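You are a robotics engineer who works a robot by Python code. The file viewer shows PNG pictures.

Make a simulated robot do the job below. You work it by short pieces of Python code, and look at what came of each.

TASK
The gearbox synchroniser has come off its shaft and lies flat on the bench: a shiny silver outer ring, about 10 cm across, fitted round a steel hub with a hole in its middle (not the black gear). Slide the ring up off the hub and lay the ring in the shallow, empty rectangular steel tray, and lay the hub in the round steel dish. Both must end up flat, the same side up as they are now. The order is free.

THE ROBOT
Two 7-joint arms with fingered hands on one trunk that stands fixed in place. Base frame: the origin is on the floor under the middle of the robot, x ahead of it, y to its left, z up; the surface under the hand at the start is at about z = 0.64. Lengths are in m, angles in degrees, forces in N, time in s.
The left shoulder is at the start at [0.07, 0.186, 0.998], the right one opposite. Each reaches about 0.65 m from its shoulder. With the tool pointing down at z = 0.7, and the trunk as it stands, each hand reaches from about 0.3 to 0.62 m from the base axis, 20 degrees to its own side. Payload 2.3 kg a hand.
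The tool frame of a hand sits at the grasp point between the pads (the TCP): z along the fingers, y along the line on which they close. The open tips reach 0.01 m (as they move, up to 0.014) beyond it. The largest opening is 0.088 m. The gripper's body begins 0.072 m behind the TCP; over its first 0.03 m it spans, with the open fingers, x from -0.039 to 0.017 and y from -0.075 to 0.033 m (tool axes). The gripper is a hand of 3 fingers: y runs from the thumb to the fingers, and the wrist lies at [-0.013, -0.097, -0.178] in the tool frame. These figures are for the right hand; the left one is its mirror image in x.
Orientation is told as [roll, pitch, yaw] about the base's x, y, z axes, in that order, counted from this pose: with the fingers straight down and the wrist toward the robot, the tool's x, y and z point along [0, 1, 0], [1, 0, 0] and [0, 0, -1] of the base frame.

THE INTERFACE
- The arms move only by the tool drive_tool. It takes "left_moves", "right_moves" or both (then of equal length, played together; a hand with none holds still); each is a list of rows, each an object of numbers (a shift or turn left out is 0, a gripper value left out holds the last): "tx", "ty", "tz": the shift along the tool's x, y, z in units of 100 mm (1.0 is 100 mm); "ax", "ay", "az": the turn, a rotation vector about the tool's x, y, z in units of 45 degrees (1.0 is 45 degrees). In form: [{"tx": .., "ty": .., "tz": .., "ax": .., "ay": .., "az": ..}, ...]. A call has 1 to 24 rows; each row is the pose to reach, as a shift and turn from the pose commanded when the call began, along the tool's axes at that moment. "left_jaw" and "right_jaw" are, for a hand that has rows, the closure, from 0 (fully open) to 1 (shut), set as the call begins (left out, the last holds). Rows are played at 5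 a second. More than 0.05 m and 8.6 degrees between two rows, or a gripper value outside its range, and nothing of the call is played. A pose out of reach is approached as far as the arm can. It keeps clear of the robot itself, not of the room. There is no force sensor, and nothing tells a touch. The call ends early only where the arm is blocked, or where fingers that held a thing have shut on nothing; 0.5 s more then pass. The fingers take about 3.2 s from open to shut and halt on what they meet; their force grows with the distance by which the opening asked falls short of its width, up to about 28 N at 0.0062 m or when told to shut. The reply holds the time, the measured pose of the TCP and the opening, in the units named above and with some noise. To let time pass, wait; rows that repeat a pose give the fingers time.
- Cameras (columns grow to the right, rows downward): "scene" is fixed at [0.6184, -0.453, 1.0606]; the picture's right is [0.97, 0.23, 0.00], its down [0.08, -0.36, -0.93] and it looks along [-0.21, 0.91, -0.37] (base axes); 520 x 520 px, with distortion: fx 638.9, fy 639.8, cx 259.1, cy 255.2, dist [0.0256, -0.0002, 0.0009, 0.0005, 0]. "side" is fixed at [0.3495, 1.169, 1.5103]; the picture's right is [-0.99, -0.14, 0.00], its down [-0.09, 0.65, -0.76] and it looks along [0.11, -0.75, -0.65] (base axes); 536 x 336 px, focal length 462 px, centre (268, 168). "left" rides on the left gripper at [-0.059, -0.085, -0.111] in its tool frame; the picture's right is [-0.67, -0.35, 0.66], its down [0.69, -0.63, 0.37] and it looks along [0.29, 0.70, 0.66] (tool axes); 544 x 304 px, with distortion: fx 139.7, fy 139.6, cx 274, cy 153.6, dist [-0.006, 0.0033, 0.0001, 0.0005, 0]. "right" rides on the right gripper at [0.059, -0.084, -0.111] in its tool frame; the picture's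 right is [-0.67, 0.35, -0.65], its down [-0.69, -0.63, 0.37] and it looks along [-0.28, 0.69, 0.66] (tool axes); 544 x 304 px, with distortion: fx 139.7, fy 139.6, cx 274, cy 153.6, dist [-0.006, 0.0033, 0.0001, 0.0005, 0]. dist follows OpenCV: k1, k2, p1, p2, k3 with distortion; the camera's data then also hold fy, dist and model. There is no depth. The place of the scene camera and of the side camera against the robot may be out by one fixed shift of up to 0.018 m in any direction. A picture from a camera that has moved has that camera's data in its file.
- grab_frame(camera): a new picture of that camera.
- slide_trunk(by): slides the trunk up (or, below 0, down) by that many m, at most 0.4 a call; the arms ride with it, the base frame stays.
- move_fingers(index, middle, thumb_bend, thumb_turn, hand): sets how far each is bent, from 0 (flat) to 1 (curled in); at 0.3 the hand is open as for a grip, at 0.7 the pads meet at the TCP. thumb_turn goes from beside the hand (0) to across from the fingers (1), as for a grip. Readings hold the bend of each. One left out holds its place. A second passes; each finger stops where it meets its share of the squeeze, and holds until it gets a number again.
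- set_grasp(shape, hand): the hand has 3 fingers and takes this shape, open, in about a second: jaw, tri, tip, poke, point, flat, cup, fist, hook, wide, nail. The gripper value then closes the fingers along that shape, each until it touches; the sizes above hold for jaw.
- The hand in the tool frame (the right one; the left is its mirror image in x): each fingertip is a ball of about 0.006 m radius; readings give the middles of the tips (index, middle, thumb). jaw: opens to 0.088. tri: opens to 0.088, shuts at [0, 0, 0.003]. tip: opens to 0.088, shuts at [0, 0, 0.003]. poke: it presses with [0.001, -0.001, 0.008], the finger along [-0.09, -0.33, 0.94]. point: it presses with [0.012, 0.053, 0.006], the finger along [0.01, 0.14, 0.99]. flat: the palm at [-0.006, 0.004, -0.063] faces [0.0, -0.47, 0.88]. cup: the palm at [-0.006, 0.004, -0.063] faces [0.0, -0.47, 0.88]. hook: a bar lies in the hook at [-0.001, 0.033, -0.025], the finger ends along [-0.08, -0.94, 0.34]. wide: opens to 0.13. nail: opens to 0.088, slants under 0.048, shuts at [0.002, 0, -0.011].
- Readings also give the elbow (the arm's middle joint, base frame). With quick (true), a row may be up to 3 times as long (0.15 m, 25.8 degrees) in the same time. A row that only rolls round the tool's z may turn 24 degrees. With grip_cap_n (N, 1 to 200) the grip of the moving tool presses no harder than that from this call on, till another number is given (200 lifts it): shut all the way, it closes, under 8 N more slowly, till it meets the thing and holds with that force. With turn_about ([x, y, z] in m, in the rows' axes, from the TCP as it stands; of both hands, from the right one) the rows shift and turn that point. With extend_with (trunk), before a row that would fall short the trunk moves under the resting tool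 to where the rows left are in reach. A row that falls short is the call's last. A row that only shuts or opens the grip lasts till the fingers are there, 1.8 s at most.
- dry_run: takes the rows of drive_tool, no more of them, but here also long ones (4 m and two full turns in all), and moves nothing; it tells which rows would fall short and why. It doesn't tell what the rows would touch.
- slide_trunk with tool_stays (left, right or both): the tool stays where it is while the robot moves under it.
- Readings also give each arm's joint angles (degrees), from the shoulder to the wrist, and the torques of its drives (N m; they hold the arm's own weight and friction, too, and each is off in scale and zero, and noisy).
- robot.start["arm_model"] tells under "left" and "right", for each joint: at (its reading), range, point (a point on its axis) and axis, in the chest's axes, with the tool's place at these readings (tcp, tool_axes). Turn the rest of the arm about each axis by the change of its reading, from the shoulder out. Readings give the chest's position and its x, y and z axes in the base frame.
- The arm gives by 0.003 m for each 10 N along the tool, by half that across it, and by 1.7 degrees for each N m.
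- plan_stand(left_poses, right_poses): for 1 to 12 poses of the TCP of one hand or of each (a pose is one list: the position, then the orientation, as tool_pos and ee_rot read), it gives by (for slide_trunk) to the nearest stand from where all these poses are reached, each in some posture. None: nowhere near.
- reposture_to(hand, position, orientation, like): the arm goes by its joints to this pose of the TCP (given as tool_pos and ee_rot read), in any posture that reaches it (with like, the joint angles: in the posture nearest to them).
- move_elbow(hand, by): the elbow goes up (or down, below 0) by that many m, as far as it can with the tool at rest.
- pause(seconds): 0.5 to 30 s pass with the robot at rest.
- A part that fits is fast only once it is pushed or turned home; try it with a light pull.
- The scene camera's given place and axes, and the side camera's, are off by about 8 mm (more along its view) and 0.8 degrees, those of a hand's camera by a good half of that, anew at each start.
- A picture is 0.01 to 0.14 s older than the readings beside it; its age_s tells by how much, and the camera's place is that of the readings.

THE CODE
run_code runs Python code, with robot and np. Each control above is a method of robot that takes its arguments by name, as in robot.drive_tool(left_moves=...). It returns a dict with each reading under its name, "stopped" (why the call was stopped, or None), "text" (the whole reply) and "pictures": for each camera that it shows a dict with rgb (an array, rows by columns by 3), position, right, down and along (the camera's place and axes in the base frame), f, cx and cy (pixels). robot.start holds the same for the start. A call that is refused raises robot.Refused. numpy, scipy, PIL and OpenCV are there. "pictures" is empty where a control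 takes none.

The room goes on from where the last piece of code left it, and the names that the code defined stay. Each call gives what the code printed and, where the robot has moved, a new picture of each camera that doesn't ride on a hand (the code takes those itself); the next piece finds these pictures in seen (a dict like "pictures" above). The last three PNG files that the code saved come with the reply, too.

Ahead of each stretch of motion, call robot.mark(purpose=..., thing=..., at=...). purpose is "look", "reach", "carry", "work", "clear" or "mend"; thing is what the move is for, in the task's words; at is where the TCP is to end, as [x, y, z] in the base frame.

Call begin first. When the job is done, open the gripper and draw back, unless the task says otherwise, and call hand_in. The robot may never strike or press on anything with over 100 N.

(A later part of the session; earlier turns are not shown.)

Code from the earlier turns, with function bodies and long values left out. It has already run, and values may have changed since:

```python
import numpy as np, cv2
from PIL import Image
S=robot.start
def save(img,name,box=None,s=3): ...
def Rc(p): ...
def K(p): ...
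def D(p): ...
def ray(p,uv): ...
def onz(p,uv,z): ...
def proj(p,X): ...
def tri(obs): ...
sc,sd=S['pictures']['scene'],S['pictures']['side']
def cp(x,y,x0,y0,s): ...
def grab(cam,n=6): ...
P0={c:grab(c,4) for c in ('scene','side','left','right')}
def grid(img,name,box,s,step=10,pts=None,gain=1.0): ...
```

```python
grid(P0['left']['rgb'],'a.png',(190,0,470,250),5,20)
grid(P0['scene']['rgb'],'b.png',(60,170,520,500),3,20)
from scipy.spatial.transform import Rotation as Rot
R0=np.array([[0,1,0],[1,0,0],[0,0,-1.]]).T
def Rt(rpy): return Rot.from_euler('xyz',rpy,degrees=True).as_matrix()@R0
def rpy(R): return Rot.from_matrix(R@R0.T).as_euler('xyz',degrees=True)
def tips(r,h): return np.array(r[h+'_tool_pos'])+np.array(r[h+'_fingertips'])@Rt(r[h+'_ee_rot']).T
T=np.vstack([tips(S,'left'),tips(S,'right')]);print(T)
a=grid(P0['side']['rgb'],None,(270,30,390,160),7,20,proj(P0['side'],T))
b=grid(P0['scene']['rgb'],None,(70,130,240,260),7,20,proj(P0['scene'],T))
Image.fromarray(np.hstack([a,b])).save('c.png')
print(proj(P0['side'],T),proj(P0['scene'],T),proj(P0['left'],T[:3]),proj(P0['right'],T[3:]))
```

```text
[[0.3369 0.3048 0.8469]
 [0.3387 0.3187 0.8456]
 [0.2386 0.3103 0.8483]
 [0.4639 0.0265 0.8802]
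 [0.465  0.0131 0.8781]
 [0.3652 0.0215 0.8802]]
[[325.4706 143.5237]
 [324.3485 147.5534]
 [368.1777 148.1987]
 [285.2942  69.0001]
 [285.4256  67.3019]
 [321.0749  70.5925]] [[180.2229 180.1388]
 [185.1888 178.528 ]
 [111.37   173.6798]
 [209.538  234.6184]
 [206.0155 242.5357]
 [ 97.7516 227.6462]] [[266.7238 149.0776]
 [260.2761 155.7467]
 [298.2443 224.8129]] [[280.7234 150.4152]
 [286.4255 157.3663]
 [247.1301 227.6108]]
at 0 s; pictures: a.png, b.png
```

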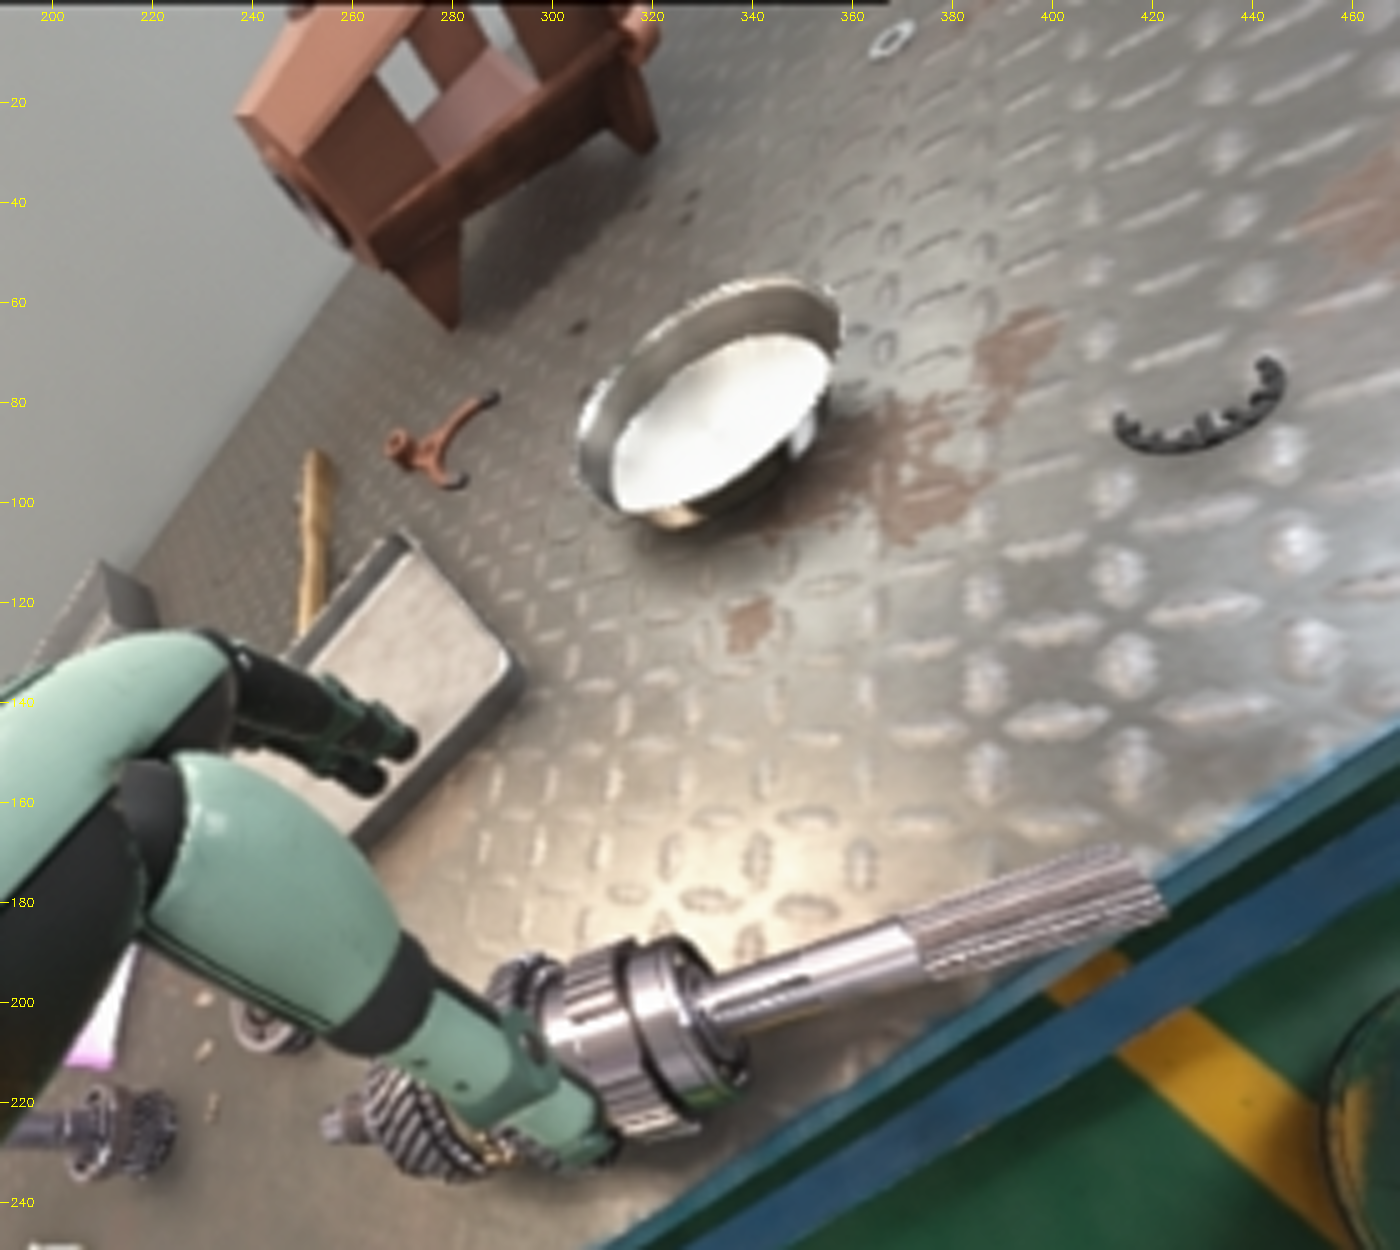

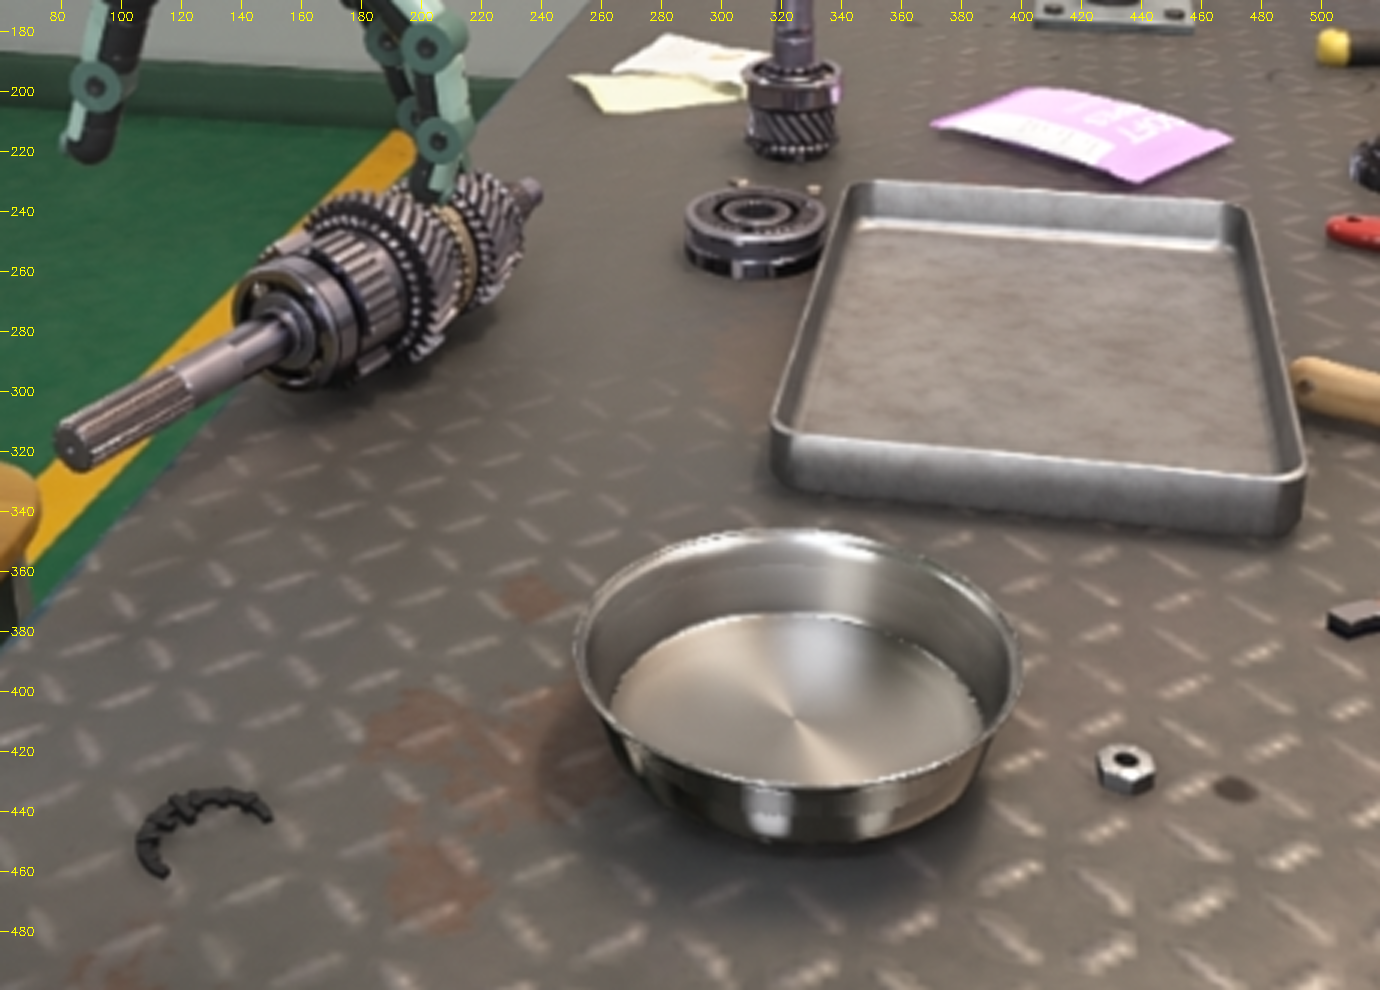

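View /workdir/runs/start0/c.png

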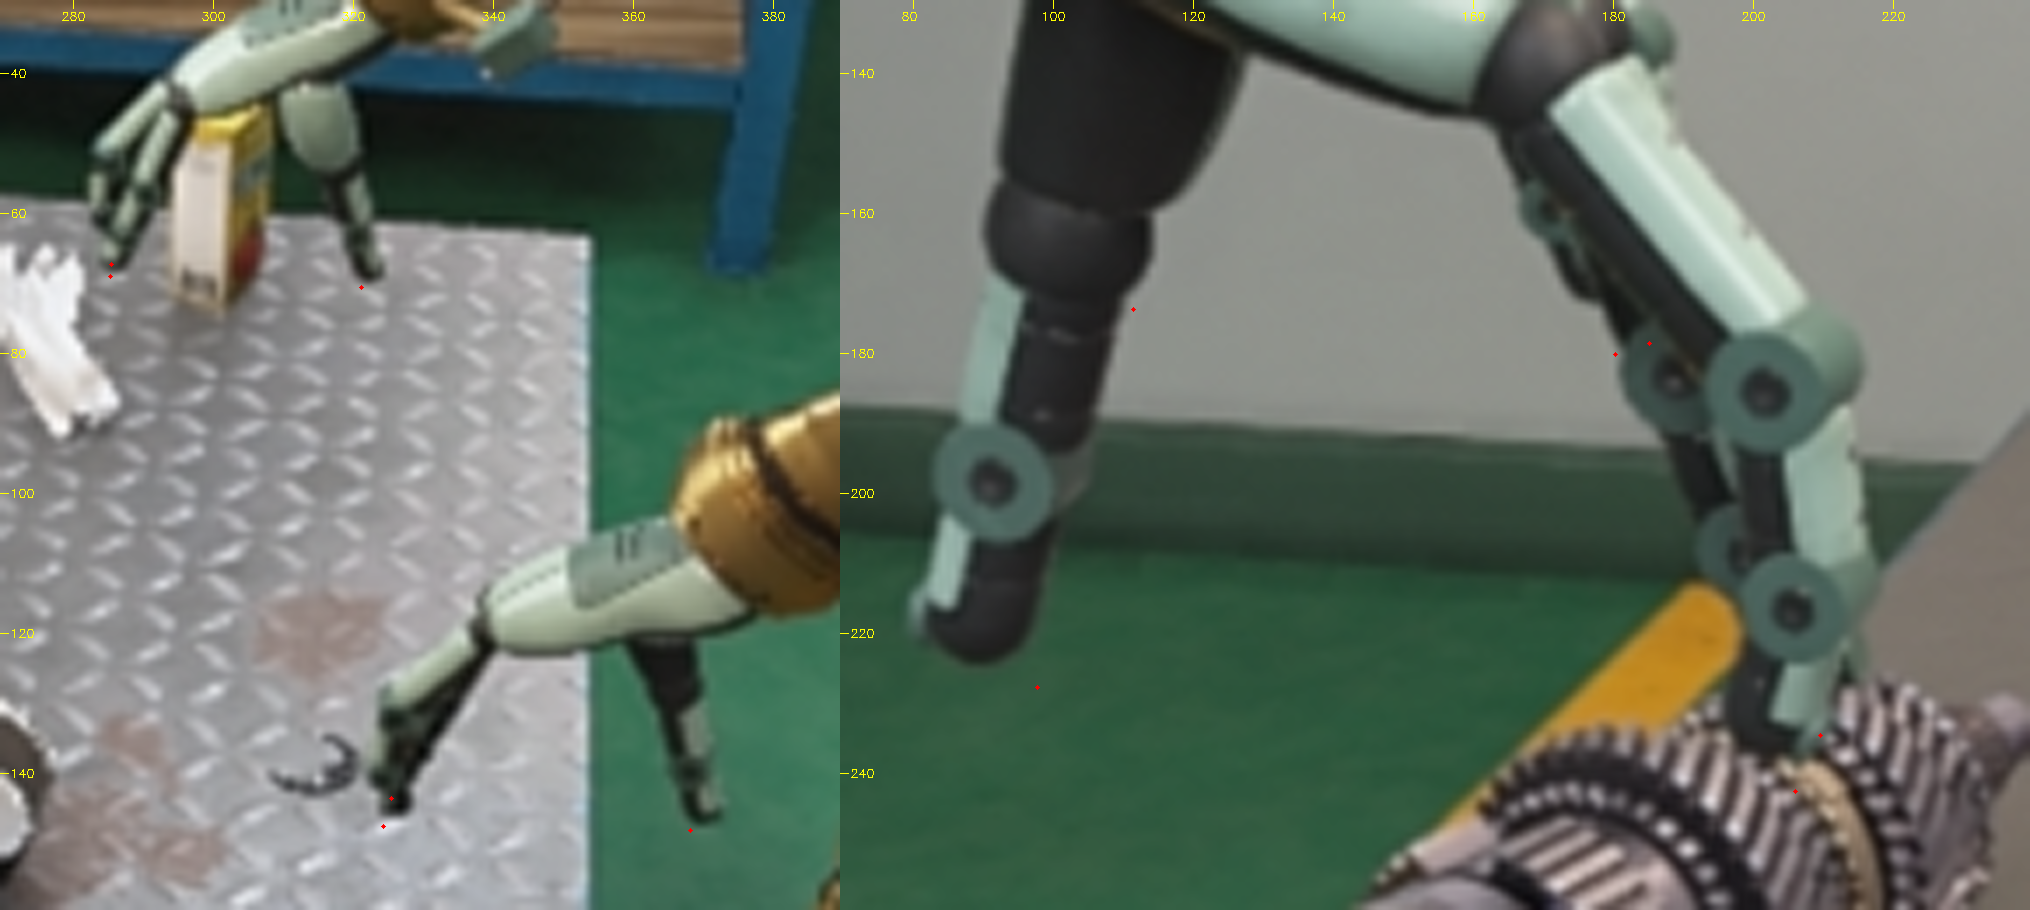

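```python
from scipy.optimize import least_squares
OBS=[]  # (camname, picture, pointname or xyz, uv, sigma)
def add(cam,p,box,s,d,sig=0.6):
    for k,v in d.items():
        OBS.append((cam,p,k,cp(v[0],v[1],box[0],box[1],s),v[2] if len(v)>2 else sig))
add('side',P0['side'],(120,80),5,dict(washer=(518,104),nut=(480,338),t_st1=(424,345),t_st2=(331,293),dish=(663,345),t_rust=(838,455,1.2),fork=(129,417),sync=(678,946,.4),shaft=(598,1045),c1=(947,303,1),c2=(985,276,1)))
add('side',P0['side'],(200,220),8,dict(k1=(168,708),k2=(476,780,1)))
add('right',P0['right'],(100,30),5,dict(washer=(921,678),nut=(648,441),t_st1=(671,423),t_st2=(758,426),dish=(543,540),t_rust=(200,581,2),fork=(665,202),c1=(418,900,1),c2=(441,990,1)))
add('left',P0['left'],(190,0),5,dict(washer=(891,41),t_st2=(577,327),t_rust=(748,625,1.5),fork=(396,441),c1=(1121,418,1.2),c2=(1265,362,1.2),sync=(258,1016,1),k1=(204,998)))
add('scene',P0['scene'],(60,170),3,dict(nut=(1126,759),t_st1=(1235,789),dish=(796,720),t_rust=(532,597,2.5),c1=(269,819,1.5),c2=(165,876,1.5)))
add('scene',P0['scene'],(275,215),14,dict(sync=(517,357,.4),k1=(790,250)))
add('scene',P0['scene'],(0,0),1,dict(shaft=(326.3,114)))
KN={'li':T[0],'lm':T[1],'lt':T[2],'ri':T[3],'rm':T[4],'rt':T[5]}
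add('scene',P0['scene'],(0,0),1,dict(rt=(89.6,217.8,1.5),rm=(201.7,232.1,1.5)))
add('side',P0['side'],(0,0),1,dict(rt=(322.3,67.4),ri=(286,66),lt=(369.9,145),lm=(325.9,143.9)),.8)
add('right',P0['right'],(100,30),5,dict(ri=(887,593),rm=(922,628)),.8)
add('left',P0['left'],(190,0),5,dict(li=(402,742),lm=(370,778)),.8)
CAMS=['scene','side','left','right']
def fix(p,c):
    q=dict(p);R=Rc(p);U,_,V=np.linalg.svd(R);R=U@V
    q['position']=p['position']+R.T@c[:3]
    R2=Rot.from_rotvec(c[3:]).as_matrix()@R
    q['right'],q['down'],q['along']=R2
    return q
def bundle(verbose=True):
    global CAL,PT,ZT
    names=sorted({o[2] for o in OBS if o[2] not in KN})
    names=[n for n in names if sum(o[2]==n for o in OBS)>1]
    X0=[tri([(o[1],o[3]) for o in OBS if o[2]==n])[0] for n in names]
    ob=[o for o in OBS if o[2] in names or o[2] in KN]
    def res(x):
        cal={c:x[6*i:6*i+6] for i,c in enumerate(CAMS)};zt=x[24]
        pts=dict(zip(names,x[25:].reshape(-1,3)));pts.update(KN)
        r=[]
        for c,p,n,uv,s in ob: r+=list((proj(fix(p,cal[c]),pts[n])[0]-uv)/s)
        for c in CAMS:
            f=(.01,.6) if c in('scene','side') else (.003,.35)
            r+=list(cal[c][:3]/f[0])+list(cal[c][3:]/np.radians(f[1]))
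        for n in names:
            if n.startswith('t_'): r.append((pts[n][2]-zt)/.0005)
            if n in('washer','dish','c1','c2','k1','k2','k3'): r.append((pts[n][2]-zt-.002)/.0015)
        return np.array(r)
    x0=np.r_[np.zeros(24),.64,np.ravel(X0)]
    s=least_squares(res,x0,x_scale=.01,loss='soft_l1',f_scale=1.5);x=s.x
    sd_=np.sqrt(np.diag(np.linalg.inv(s.jac.T@s.jac)))
    CAL={c:x[6*i:6*i+6] for i,c in enumerate(CAMS)};ZT=x[24];PT=dict(zip(names,x[25:].reshape(-1,3)))
    if verbose:
        print('cost',s.cost,'zt',ZT,sd_[24])
        for c in CAMS: print(c,CAL[c][:3],np.degrees(CAL[c][3:]))
        for i,n in enumerate(names): print(n,PT[n],sd_[25+3*i:28+3*i])
        r=res(x)
        for i,o in enumerate(ob):
            if np.hypot(*r[2*i:2*i+2])>1.7: print('  out',o[0],o[2],r[2*i:2*i+2]*o[4])
bundle()
```

```text
cost 78.15550842902988 zt 0.6411679349293137 0.0019655044341605776
scene [ 0.0006 -0.0021  0.0268] [ 1.1468  0.0576 -0.5867]
side [-0.0039  0.0055 -0.0037] [ 0.142   0.0528 -0.081 ]
left [-0.0046  0.0001 -0.0031] [ 0.3106 -0.2629  0.0367]
right [ 0.0031  0.0028 -0.0042] [ 0.015  -0.137  -0.1088]
c1 [0.3897 0.043  0.642 ] [0.0015 0.0018 0.0021]
c2 [0.3681 0.0113 0.6418] [0.0015 0.0019 0.0021]
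dish [0.5526 0.1195 0.65  ] [0.0017 0.0018 0.002 ]
fork [0.8341 0.2461 0.6675] [0.0036 0.0024 0.0028]
k1 [0.5253 0.6528 0.6444] [0.0045 0.0032 0.0024]
nut [0.6623 0.125  0.6482] [0.0023 0.0019 0.0021]
shaft [0.4672 0.7308 0.8399] [0.0028 0.0037 0.0028]
sync [0.4712 0.5577 0.6633] [0.0022 0.0028 0.0024]
t_rust [0.4392 0.1907 0.6411] [0.0021 0.0024 0.002 ]
t_st1 [0.6976 0.1263 0.6411] [0.0025 0.002  0.002 ]
t_st2 [0.7657 0.0859 0.6412] [0.0032 0.0023 0.002 ]
washer [ 0.6961 -0.1373  0.6432] [0.0032 0.0032 0.0024]
  out side k1 [ 2.0511 -0.0766]
  out left sync [ 2.4526 -5.824 ]
  out left k1 [-0.3577  1.1714]
  out scene k1 [18.0488  0.5323]
at 0 s; pictures: none, as the robot has not moved
```

```python
OBS[:]=[o for o in OBS if not((o[0]=='left' and o[2]=='sync') or (o[0]=='scene' and o[2]=='k1'))]
OBS[:]=[(o[0],o[1],'dishc' if o[2]=='dish' else o[2],o[3],o[4]) for o in OBS]
add('scene',P0['scene'],(275,215),14,dict(k3=(790,250),k2=(440,220,1)))
add('left',P0['left'],(190,0),5,dict(k3=(205,1049),k2=(213,1105)))
bundle()
sc=fix(P0['scene'],CAL['scene']);sd=fix(P0['side'],CAL['side'])
zs=PT['sync'][2]
print([onz(sd,cp(*uv,200,220,8),zs)-PT['sync'] for uv in [(303,400),(586,400),(445,286),(445,520)]])
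print([onz(sc,cp(*uv,275,215,14),zs)-PT['sync'] for uv in [(187,365),(850,365),(517,236),(517,500)]])
def circ(c,r,z,n=48): 
    t=np.linspace(0,2*np.pi,n,endpoint=False);return np.c_[c[0]+r*np.cos(t),c[1]+r*np.sin(t),np.full(n,z)]
# tray corners
for a,b in [((664,528),(778,428)),((280,492),(1298,474)),((85,962),(1243,205)),((556,1015),(852,185))]:
    print('tray',tri([(sd,cp(*a,120,80,5)),(sc,cp(*b,60,170,3))]))
c=PT['sync']
C=np.vstack([circ(c,.041,zs),circ(c,.041,ZT),circ(c,.012,zs,16)])
a=grid(sc['rgb'],None,(275,215,355,275),10,10,proj(sc,C));b=grid(sd['rgb'],None,(215,240,295,300),10,10,proj(sd,C))
Image.fromarray(np.hstack([a,b])).save('a.png')
```

```text
cost 13.3641945774653 zt 0.6405075225721527 0.0018700551512352542
scene [0.0019 0.0003 0.0258] [ 0.9015  0.1776 -0.6476]
side [-0.0037  0.0026 -0.0035] [ 0.266   0.0659 -0.1484]
left [-0.0046  0.0002 -0.0032] [ 0.3107 -0.2497 -0.0227]
right [ 0.0032  0.0027 -0.0043] [ 0.0468 -0.1206 -0.1397]
c1 [0.3894 0.0432 0.6418] [0.0015 0.0018 0.002 ]
c2 [0.3679 0.0116 0.6415] [0.0015 0.0019 0.002 ]
dishc [0.5524 0.119  0.651 ] [0.0016 0.0017 0.0019]
fork [0.834  0.2458 0.6677] [0.0036 0.0024 0.0027]
k1 [0.5305 0.6518 0.6427] [0.0027 0.0031 0.0022]
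k2 [0.4461 0.6609 0.6428] [0.0025 0.0034 0.0022]
k3 [0.4911 0.6606 0.6426] [0.0026 0.0044 0.0023]
nut [0.6621 0.125  0.6484] [0.0022 0.0019 0.002 ]
shaft [0.4668 0.7312 0.8425] [0.0026 0.0035 0.0022]
sync [0.4708 0.5579 0.6651] [0.0021 0.0026 0.002 ]
t_rust [0.4391 0.191  0.6405] [0.0021 0.0023 0.0019]
t_st1 [0.6975 0.1269 0.6406] [0.0025 0.002  0.0019]
t_st2 [0.766  0.0856 0.6405] [0.0031 0.0023 0.0019]
washer [ 0.6961 -0.1376  0.6426] [0.0031 0.0032 0.0023]
[array([0.0389, 0.0075, 0.    ]), array([-0.039 , -0.0034,  0.    ]), array([ 0.0062, -0.037 ,  0.    ]), array([-0.0065,  0.0409,  0.    ])]
[array([-0.0381, -0.0103,  0.    ]), array([0.039 , 0.0051, 0.    ]), array([-0.0063,  0.0408,  0.    ]), array([ 0.0068, -0.0448,  0.    ])]
tray (array([0.5209, 0.2956, 0.6696]), [np.float64(0.00022964741767688294), np.float64(0.0002296474176771631)])
tray (array([0.7307, 0.2975, 0.6707]), [np.float64(0.00028719428889940673), np.float64(0.00028719428889922567)])
tray (array([0.7298, 0.6054, 0.6698]), [np.float64(0.0020204450547092506), np.float64(0.0020204450547089436)])
tray (array([0.5181, 0.6028, 0.6676]), [np.float64(0.0011750957035183169), np.float64(0.0011750957035184283)])
at 0 s; pictures: a.png
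```

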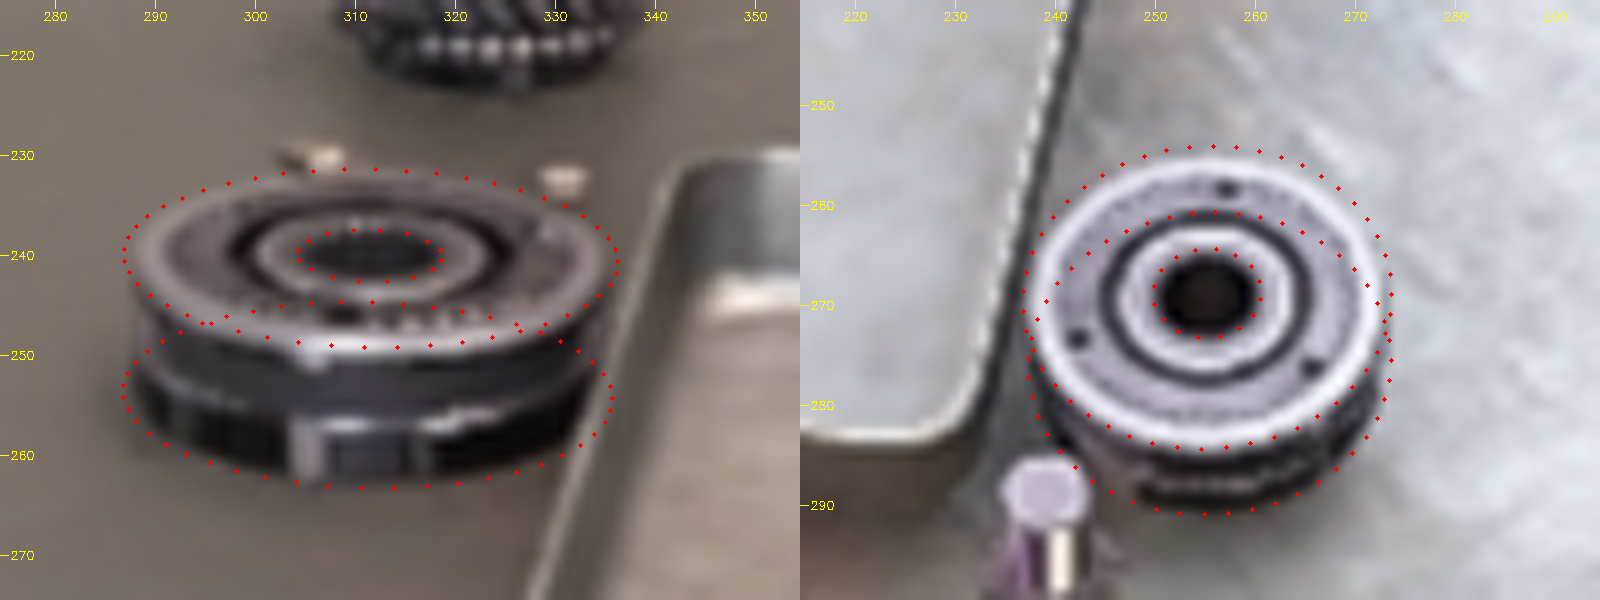

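```python
SY=np.array([0.471,0.559])
for o in [(0,0,60),(0,-4,60),(0,-6,62),(0,-8,62),(-5,-6,65),(-8,-6,68),(-10,-7,70),(-15,-5,75)]:
    R=Rt(o);w=np.r_[SY,.655]+R@np.array([.013,-.097,-.178])
    try:
        r=robot.plan_stand(left_poses=[[*SY,.655,*o],[*SY,.715,*o]])
        t=r['text']
    except robot.Refused as e: t=str(e)
    tp=np.array([[-.005,.045,.003],[.009,.0455,.004],[0,-.046,.002]])@R.T
    print(o,'wrist horiz',round(np.hypot(*(w[:2]-[.07,.1865])),4),round(w[2],3),tp[:,2],t)
# dish rim and floor
rim_sc=[cp(*a,60,170,3) for a in [(575,655),(1020,665),(795,530),(800,790),(650,562),(950,572),(640,748),(965,752)]]
rim_sd=[cp(*a,120,80,5) for a in [(535,308),(788,305),(662,228),(662,388),(570,252),(755,252)]]
def fitc(obs,x0):
    def res(x): return [np.hypot(*(onz(p,uv,x[2])[:2]-x[:2]))-x[3] for p,uv in obs]
    s=least_squares(res,x0);return s.x,np.std(s.fun)
print('rim',fitc([(sc,u) for u in rim_sc]+[(sd,u) for u in rim_sd],[.55,.12,.68,.075]))
fl_sc=[cp(*a,60,170,3) for a in [(612,700),(983,710),(795,614),(680,630),(915,637)]]
fl_sd=[cp(*a,120,80,5) for a in [(556,340),(772,338),(662,276),(590,294),(738,294)]]
print('floor',fitc([(sc,u) for u in fl_sc]+[(sd,u) for u in fl_sd],[.55,.12,.65,.06]))
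print('tray wall',[onz(sd,cp(*a,200,220,8),.6695) for a in [(372,5),(325,190),(285,360),(258,470),(200,512),(50,498)]])
print('mainshaft',tri([(sd,cp(957,872,120,80,5)),(sc,cp(530,190,60,170,3))]),tri([(sd,cp(1190,420,120,80,5)),(sc,cp(70,450,60,170,3))]))
```

```text
(0, 0, 60) wrist horiz 0.4511 0.833 [-0.003 -0.004 -0.002] by: None
(0, -4, 60) wrist horiz 0.4396 0.826 [ 0.0001 -0.0008 -0.0052] by: None
(0, -6, 62) wrist horiz 0.4351 0.822 [ 0.0017  0.0008 -0.0068] by: None
(0, -8, 62) wrist horiz 0.4298 0.818 [ 0.0033  0.0024 -0.0084] by: None
(-5, -6, 65) wrist horiz 0.4305 0.82 [ 0.0022  0.     -0.0068] by: None
(-8, -6, 68) wrist horiz 0.4277 0.818 [ 0.0024 -0.0004 -0.0068] by: None
(-10, -7, 70) wrist horiz 0.4232 0.815 [ 0.0034  0.0001 -0.0076] by: None
(-15, -5, 75) wrist horiz 0.422 0.814 [ 0.0023 -0.0022 -0.0059] by: None
rim (array([0.5519, 0.1186, 0.6807, 0.0751]), np.float64(0.0012217032850430078))
floor (array([0.5524, 0.1188, 0.6531, 0.0643]), np.float64(0.0011143081823721222))
tray wall [array([0.5158, 0.4211, 0.6695]), array([0.5166, 0.4945, 0.6695]), array([0.5164, 0.5559, 0.6695]), array([0.5166, 0.5929, 0.6695]), array([0.5294, 0.6084, 0.6695]), array([0.5705, 0.6096, 0.6695])]
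mainshaft (array([0.3518, 0.5154, 0.6847]), [np.float64(0.0010544836842350516), np.float64(0.0010544836842351327)]) (array([0.2474, 0.1886, 0.6858]), [np.float64(0.0012186044305629896), np.float64(0.0012186044305629727)])
at 0 s; pictures: scene, side
```

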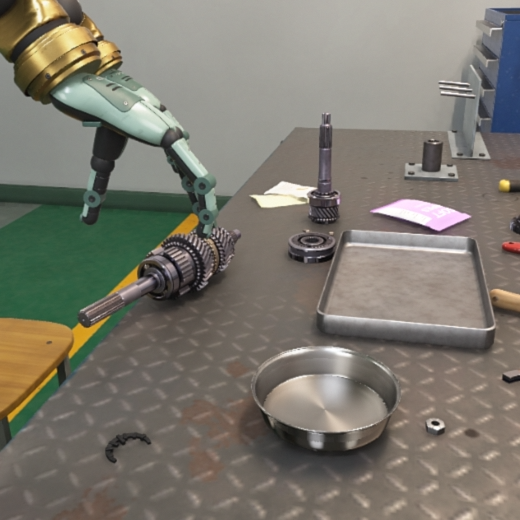

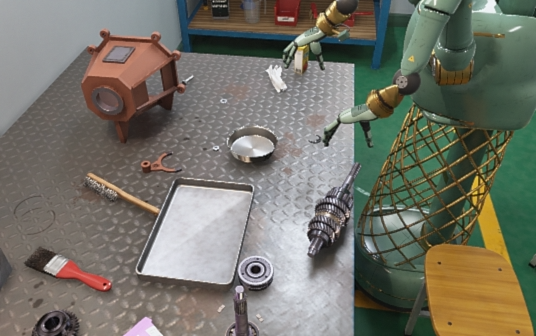

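```python
CMD=[np.array(S['left_tool_pos']),Rt([0,0,0])]
def row(p,R,base=None):
    p0,Rb=base or CMD
    t=Rb.T@(np.array(p)-p0)*10;a=np.degrees(Rot.from_matrix(Rb.T@R).as_rotvec())/45
    return dict(zip(('tx','ty','tz','ax','ay','az'),map(float,np.r_[t,a])))
for o in [(0,0,60),(0,-6,62),(0,-8,62),(-10,-7,70),(-15,-10,70),(0,-15,60),(0,-20,60),(0,-30,60),(-30,-5,85)]:
    R=Rt(o);w=np.r_[SY,.655]+R@np.array([.013,-.097,-.178])
    r=robot.dry_run(left_moves=[row([*SY,.84],R)])
    print(o,round(np.hypot(*(w[:2]-[.07,.1865])),4),r['text'])
    print('   ',robot.plan_stand(left_poses=[[*SY,.655,*o]])['text'])
```

```text
(0, 0, 60) 0.4511 left hand would fall short: row 1 (row 1: joint 7 at its end (1 is at the shoulder); short by 0.021 m and 4.0 degrees; no clear posture reaches the last pose from here; it does with the tool turned by [13.0, -8.0, 0.0] degrees about the base axes; with extend_with the robot looks for a place from which the rows are in reach)
left fingertips at the last pose, as now bent (base frame): [[0.499, 0.597, 0.839], [0.487, 0.605, 0.838], [0.445, 0.514, 0.84]]
    by: None
(0, -6, 62) 0.4351 every row is in reach
left fingertips at the last pose, as now bent (base frame): [[0.497, 0.598, 0.844], [0.486, 0.606, 0.843], [0.447, 0.514, 0.835]]
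    by: None
(0, -8, 62) 0.4298 every row is in reach
left fingertips at the last pose, as now bent (base frame): [[0.497, 0.598, 0.846], [0.486, 0.606, 0.845], [0.447, 0.514, 0.833]]
    by: None
(-10, -7, 70) 0.4232 every row is in reach
left fingertips at the last pose, as now bent (base frame): [[0.492, 0.601, 0.846], [0.479, 0.607, 0.842], [0.453, 0.511, 0.834]]
    by: None
(-15, -10, 70) 0.4095 every row is in reach
left fingertips at the last pose, as now bent (base frame): [[0.492, 0.601, 0.849], [0.48, 0.607, 0.844], [0.454, 0.511, 0.831]]
    by: -0.2
(0, -15, 60) 0.4109 every row is in reach
left fingertips at the last pose, as now bent (base frame): [[0.498, 0.596, 0.852], [0.487, 0.604, 0.851], [0.446, 0.516, 0.827]]
    by: -0.2
(0, -20, 60) 0.3995 every row is in reach
left fingertips at the last pose, as now bent (base frame): [[0.498, 0.595, 0.856], [0.486, 0.604, 0.855], [0.447, 0.517, 0.823]]
    by: -0.2
(0, -30, 60) 0.3801 every row is in reach
left fingertips at the last pose, as now bent (base frame): [[0.496, 0.593, 0.864], [0.485, 0.601, 0.863], [0.449, 0.52, 0.815]]
    by: -0.2
(-30, -5, 85) 0.3989 every row is in reach
left fingertips at the last pose, as now bent (base frame): [[0.48, 0.606, 0.846], [0.468, 0.608, 0.838], [0.466, 0.508, 0.836]]
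    by: -0.2
at 0 s; pictures: scene, side
```

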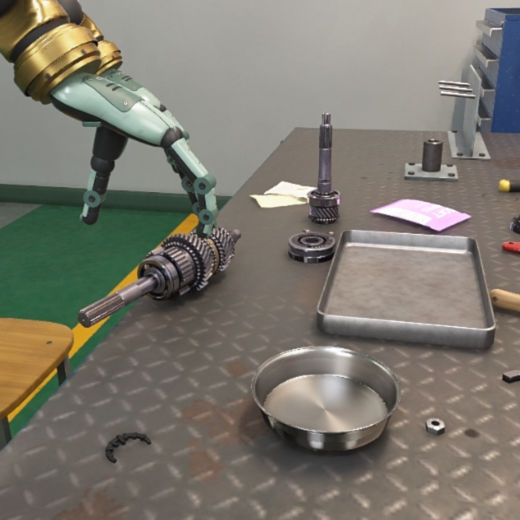

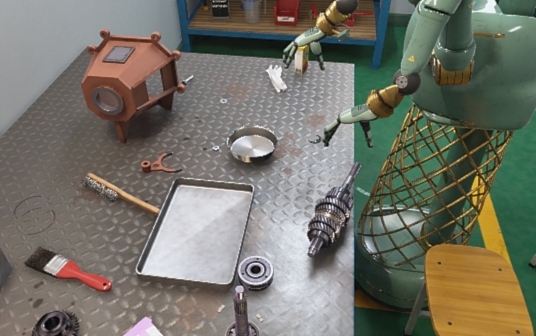

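```python
M=S['arm_model']['left'];Q0=np.array(M['at']);AX=np.array(M['axis']);AX/=np.linalg.norm(AX,axis=1)[:,None];PN=np.array(M['point']);RG=np.array(M['range'])
CH=np.array(S['chest position']);CA=np.array(S['chest axes']).T
def fk(q,dz=0):
    R=np.eye(3);t=np.zeros(3);pts=[]
    for i in range(7):
        pts.append(R@PN[i]+t)
        Ri=Rot.from_rotvec(AX[i]*np.radians(q[i]-Q0[i])).as_matrix()
        t=t+R@(PN[i]-Ri@PN[i]);R=R@Ri
    c=CH+[0,0,dz]
    return CA@(R@M['tcp']+t)+c,CA@R@np.array(M['tool_axes']).T,np.array(pts)@CA.T+c
print(fk(Q0))
def swivel(pts):
    s,e,w=pts[1],pts[3],pts[5];u=(w-s)/np.linalg.norm(w-s)
    up=np.array([0,0,1.])-u*u[2];up/=np.linalg.norm(up);lf=np.cross(up,u);d=e-s
    return np.degrees(np.arctan2(d@lf,d@up))
def ik(p,R,sw,q0,dz=0):
    def res(q):
        a,b,pts=fk(q,dz)
        return np.r_[(a-p)*1000,np.degrees(Rot.from_matrix(b@R.T).as_rotvec()),((swivel(pts)-sw+180)%360-180)*.1]
    s=least_squares(res,q0);return s.x,s.cost
print(swivel(fk(Q0)[2]))
np.set_printoptions(precision=4,suppress=True,linewidth=150)
for nm,p,o in [('ring',[*SY,.655],(0,-7,62)),('tray',[.58,.365,.66],(0,-7,35)),('dish',[.552,.119,.665],(0,-7,-20))]:
    for sw in (0,20,45,70,90,120):
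        q,c=ik(np.array(p),Rt(o),sw,np.array([100,30,-120+sw,40,-100,45,100.]),-.15)
        print(nm,sw,q.round(0),round(c,2))
```

```text
(array([0.285 , 0.3083, 0.8507]), array([[ 0.0003,  1.    ,  0.0028],
       [ 1.    , -0.0003,  0.0009],
       [ 0.0009,  0.0028, -1.    ]]), array([[0.07  , 0.1328, 0.998 ],
       [0.07  , 0.1865, 0.998 ],
       [0.0818, 0.198 , 1.0646],
       [0.1237, 0.2417, 1.2147],
       [0.1538, 0.2779, 1.161 ],
       [0.1877, 0.3208, 1.0282],
       [0.2209, 0.3209, 0.9844]]))
-1.1313178595937996
ring 0 [ 107.   38.  -11.   35. -212.   30.  225.] 0.0
ring 20 [ 107.   44.    9.   35. -238.   35.  233.] 0.0
ring 45 [ 103.   51.   35.   35. -265.   42.  237.] 0.0
ring 70 [  94.   55.   67.   35. -288.   50.  236.] 0.0
ring 90 [  84.   56.   94.   35. -125.  -55.   53.] 0.0
ring 120 [  70.   52.  134.   35. -149.  -62.   45.] 0.0
tray 0 [ 109.   16.   -5.   45. -212.   24.  223.] 0.0
tray 20 [ 108.   23.   13.   45. -241.   30.  235.] 0.0
tray 45 [ 104.   31.   39.   45. -268.   40.  239.] 0.0
tray 70 [  95.   37.   67.   45. -289.   49.  237.] 0.0
tray 90 [  86.   38.   91.   45. -305.   56.  233.] 0.0
tray 120 [  74.   34.  127.   45. -148.  -64.   43.] 0.0
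dish 0 [ 123.   -2.    1.   75. -113.   13.  100.] 0.0
dish 20 [ 121.   10.   18.   75. -198.    7.  171.] 0.0
dish 45 [ 114.   22.   40.   75. -262.   20.  216.] 0.0
dish 70 [ 101.   31.   66.   75. -281.   36.  215.] 0.0
dish 90 [  87.   34.   90.   75. -112.  -48.   30.] 0.0
dish 120 [  68.   29.  125.   75. -129.  -64.   18.] 0.0
at 0 s; pictures: none, as the robot has not moved
```

```python
OG=(-3,-7,66)
qh,c=ik(np.array([*SY,.875]),Rt(OG),25,np.array([107,44,9,35,-58,-35,53.]));print(qh,c)
for s in np.linspace(0,1,9):
    p,R,pts=fk(Q0+(qh-Q0)*s);print(p,rpy(R).round(0),pts[3])
for z in (.72,.70,.68,.655):
    print(z,ik(np.array([*SY,z]),Rt(OG),25,qh,-.155))
```

```text
[119.1072  43.1911   5.8084  35.5221 -56.7102 -43.4143  51.4692] 3.0319731634086658e-24
[0.285  0.3083 0.8507] [ 0. -0. -0.] [0.1237 0.2417 1.2147]
[0.3275 0.3532 0.8485] [7. 1. 2.] [0.148  0.256  1.2029]
[0.3737 0.3884 0.8503] [12. -0.  6.] [0.1699 0.2697 1.1877]
[0.4177 0.4167 0.8546] [14. -3. 12.] [0.1887 0.283  1.1697]
[0.4545 0.4418 0.8603] [14. -6. 19.] [0.2042 0.2957 1.1495]
[0.4801 0.4673 0.8663] [12. -8. 28.] [0.216  0.3079 1.1278]
[0.4921 0.4954 0.8712] [  8. -10.  39.] [0.2239 0.3196 1.1051]
[0.4891 0.5265 0.8741] [ 3. -9. 52.] [0.228  0.3307 1.0823]
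[0.471 0.559 0.875] [-3. -7. 66.] [0.2283 0.3414 1.0599]
0.72 (array([119.1072,  43.1911,   5.8084,  35.5221, -56.7102, -43.4143,  51.4692]), np.float64(3.0319731634086658e-24))
0.7 (array([116.8012,  44.0739,   7.0704,  37.2703, -59.5736, -40.7737,  54.8322]), np.float64(1.7034474498774622e-25))
0.68 (array([113.6425,  44.8323,   8.9377,  37.8566, -62.192 , -38.5316,  57.7437]), np.float64(1.43239266281925e-18))
0.655 (array([108.566 ,  45.5206,  12.1051,  37.0576, -64.9298, -36.1947,  60.6031]), np.float64(2.321684850204025e-25))
at 0 s; pictures: none, as the robot has not moved
```

```python
def show(r):
    print('stopped',r['stopped'])
    for k in ('clock','left_tool_pos','left_ee_rot','left_gripper_width','left_bend','left_fingertips','left_joint angles','left_joint torques','left_elbow','chest position','right_tool_pos'): print(' ',k,r.get(k))
    print(tips(r,'left'))
robot.mark(purpose='reach',thing='silver outer ring of the synchroniser',at=[*map(float,SY),.655])
r=robot.set_grasp(shape='wide',hand='left')
r=robot.reposture_to(hand='left',position=[*map(float,SY),.875],orientation=list(OG),like=[float(a) for a in qh])
show(r)
```

```text
stopped None
  clock 3.9
  left_tool_pos [0.4749, 0.5619, 0.8738]
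  left_ee_rot [-3.1, -6.9, 66.0]
  left_gripper_width 0.1298
  left_bend [0.14, 0.15, 0.0, 1.0]
  left_fingertips [[-0.0049, 0.0696, -0.0124], [0.0085, 0.071, -0.0104], [0.0011, -0.0703, -0.0134]]
  left_joint angles [120.7, 42.9, 3.4, 37.0, -55.4, -42.5, 51.7]
  left_joint torques [4.98, -2.49, 0.82, -3.01, -0.14, 0.2, -0.06]
  left_elbow [0.2284, 0.3415, 1.0659]
  chest position [0.0049, 0.0034, 0.998]
  right_tool_pos [0.4154, 0.0217, 0.882]
[[0.5062 0.6219 0.8947]
 [0.4948 0.6289 0.8922]
 [0.4442 0.4974 0.8786]]
at 4 s; pictures: scene, side
```

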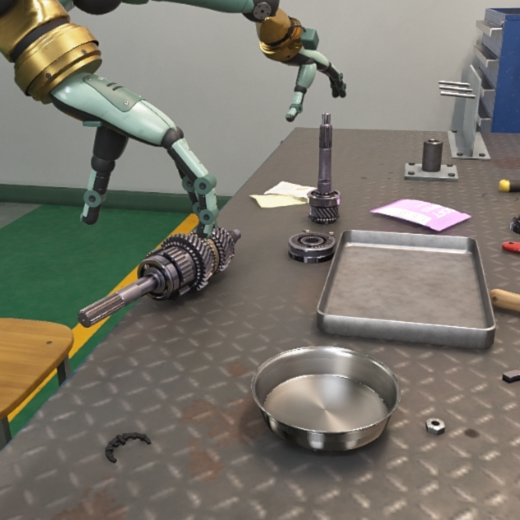

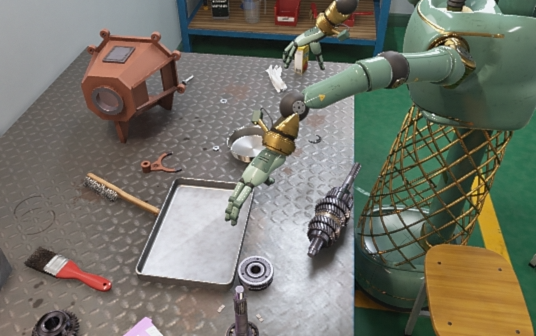

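```python
r1=r
P1={c:grab(c,4) for c in ('scene','side','left')}
# hand camera mount in tool frame from the start
Rs=Rt(S['left_ee_rot']);ps=np.array(S['left_tool_pos'])
pl=S['pictures']['left'];MC=Rs.T@(pl['position']-ps);MR=Rc(pl)@Rs
def pose_from(p):
    R=Rc(p).T@MR;U,_,V=np.linalg.svd(R);R=U@V;return p['position']-R@MC,R
print(MC);p,R=pose_from(P1['left']);print(p,rpy(R))
L=fix(P1['left'],CAL['left'])
C=np.vstack([circ(SY,.04,.665),circ(SY,.012,.665,16)]+[PT[k] for k in('k1','k2','k3','shaft')])
grid(L['rgb'],'a.png',(0,0,544,304),2,40)
print(proj(L,[*SY,.665]))
grid(L['rgb'],'b.png',(260,80,400,200),8,10,proj(L,C))
```

```text
[-0.0602 -0.0857 -0.1105]
[0.4723 0.5627 0.8751] [-3.1278 -6.8033 65.8138]
[[347.9185 218.4395]]
at 4 s; pictures: a.png, b.png
```

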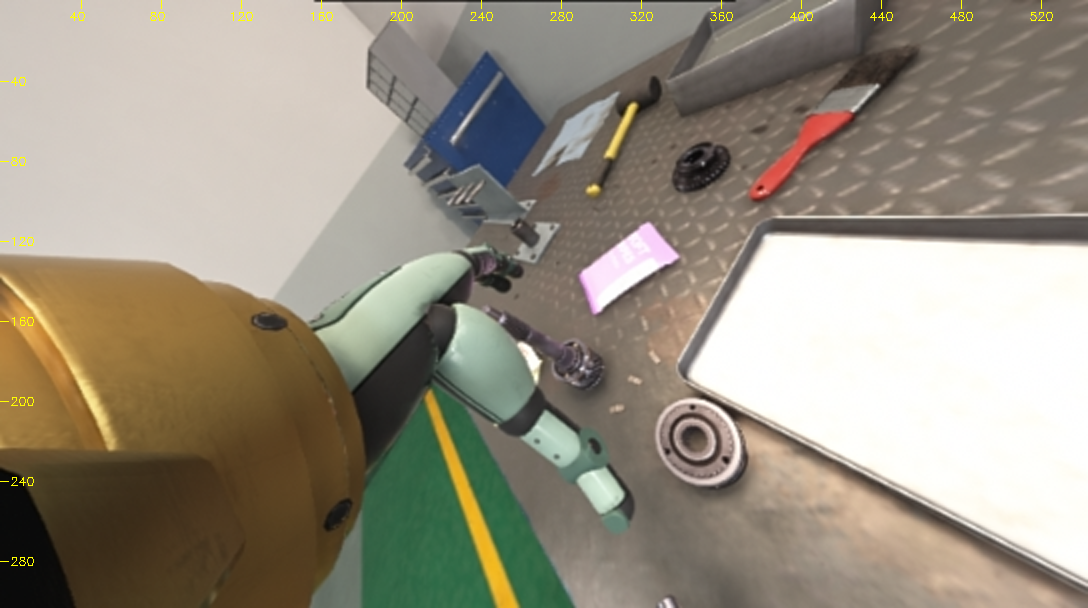

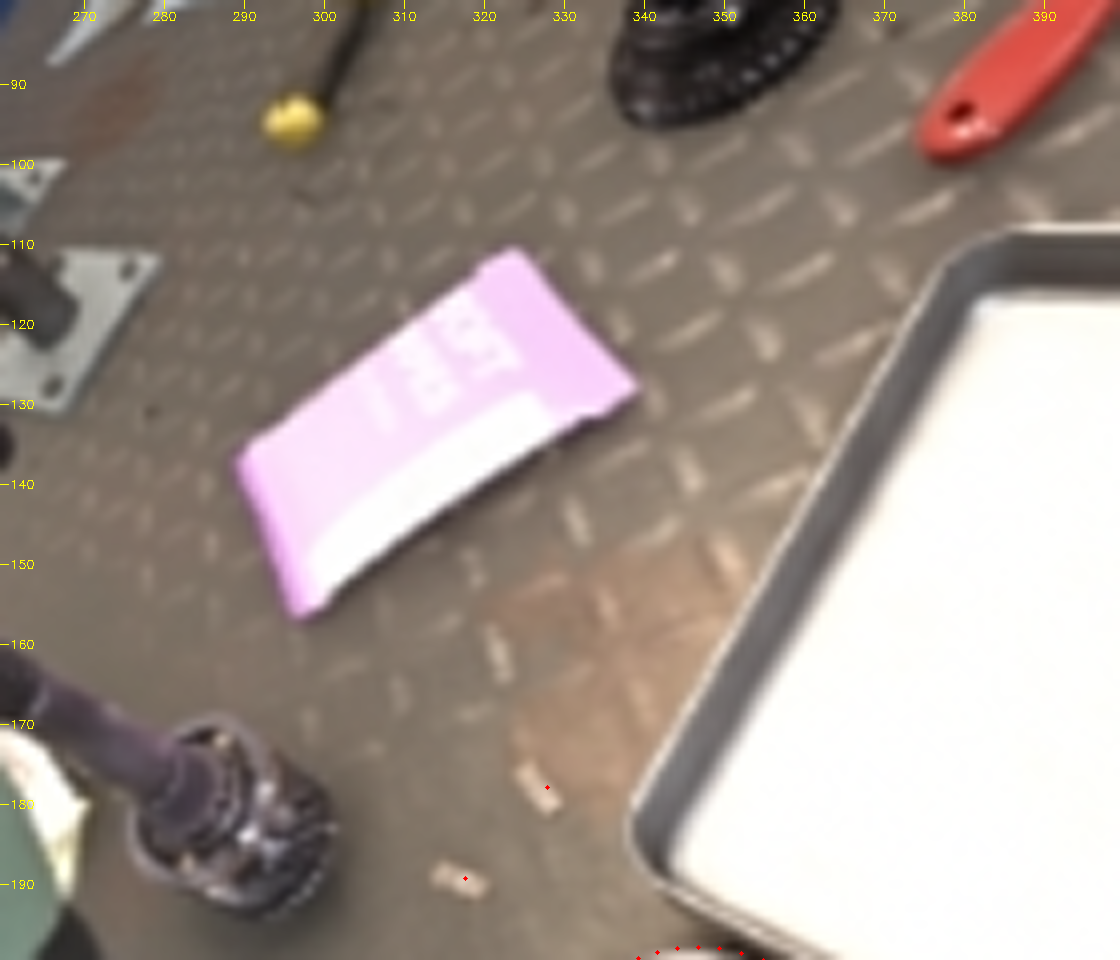

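```python
for uv in [(402,80),(415,108),(470,126)]:
    d=ray(sd,uv);print([sd['position']+d*(y-sd['position'][1])/d[1] for y in (0,.15)])
r=robot.slide_trunk(by=-0.155);show(r);r2=r
P2={c:grab(c,4) for c in ('scene','side','left')}
p,R=pose_from(P2['left']);print(p,rpy(R))
L=fix(P2['left'],CAL['left'])
print(proj(L,[*SY,.665]))
grid(L['rgb'],'a.png',(230,115,390,275),7,10,proj(L,C))
grid(P1['left']['rgb'],'b.png',(290,165,390,275),8,10)
```

```text
[array([0.1426, 0.    , 0.8462]), array([0.1694, 0.15  , 0.9311])]
[array([0.0893, 0.    , 0.7578]), array([0.1229, 0.15  , 0.854 ])]
[array([-0.0781,  0.    ,  0.71  ]), array([-0.023 ,  0.15  ,  0.8123])]
stopped None
  clock 6.3
  left_tool_pos [0.4721, 0.5619, 0.7202]
  left_ee_rot [-3.1, -6.9, 66.0]
  left_gripper_width 0.1298
  left_bend [0.14, 0.15, 0.0, 1.0]
  left_fingertips [[-0.0049, 0.0696, -0.0124], [0.0085, 0.071, -0.0104], [0.0011, -0.0703, -0.0134]]
  left_joint angles [120.5, 43.2, 4.5, 36.5, -56.3, -43.1, 51.5]
  left_joint torques [5.1, -2.32, 0.87, -2.43, -0.12, 0.41, 0.05]
  left_elbow [0.229, 0.3417, 0.9099]
  chest position [0.0043, 0.0027, 0.8433]
  right_tool_pos [0.4155, 0.0221, 0.7276]
[[0.5034 0.6219 0.7411]
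 [0.492  0.6289 0.7386]
 [0.4414 0.4974 0.725 ]]
[0.472  0.5635 0.721 ] [-3.2437 -6.8337 65.8595]
[[308.5393 195.7353]]
at 6 s; pictures: scene, side, a.png, b.png
```

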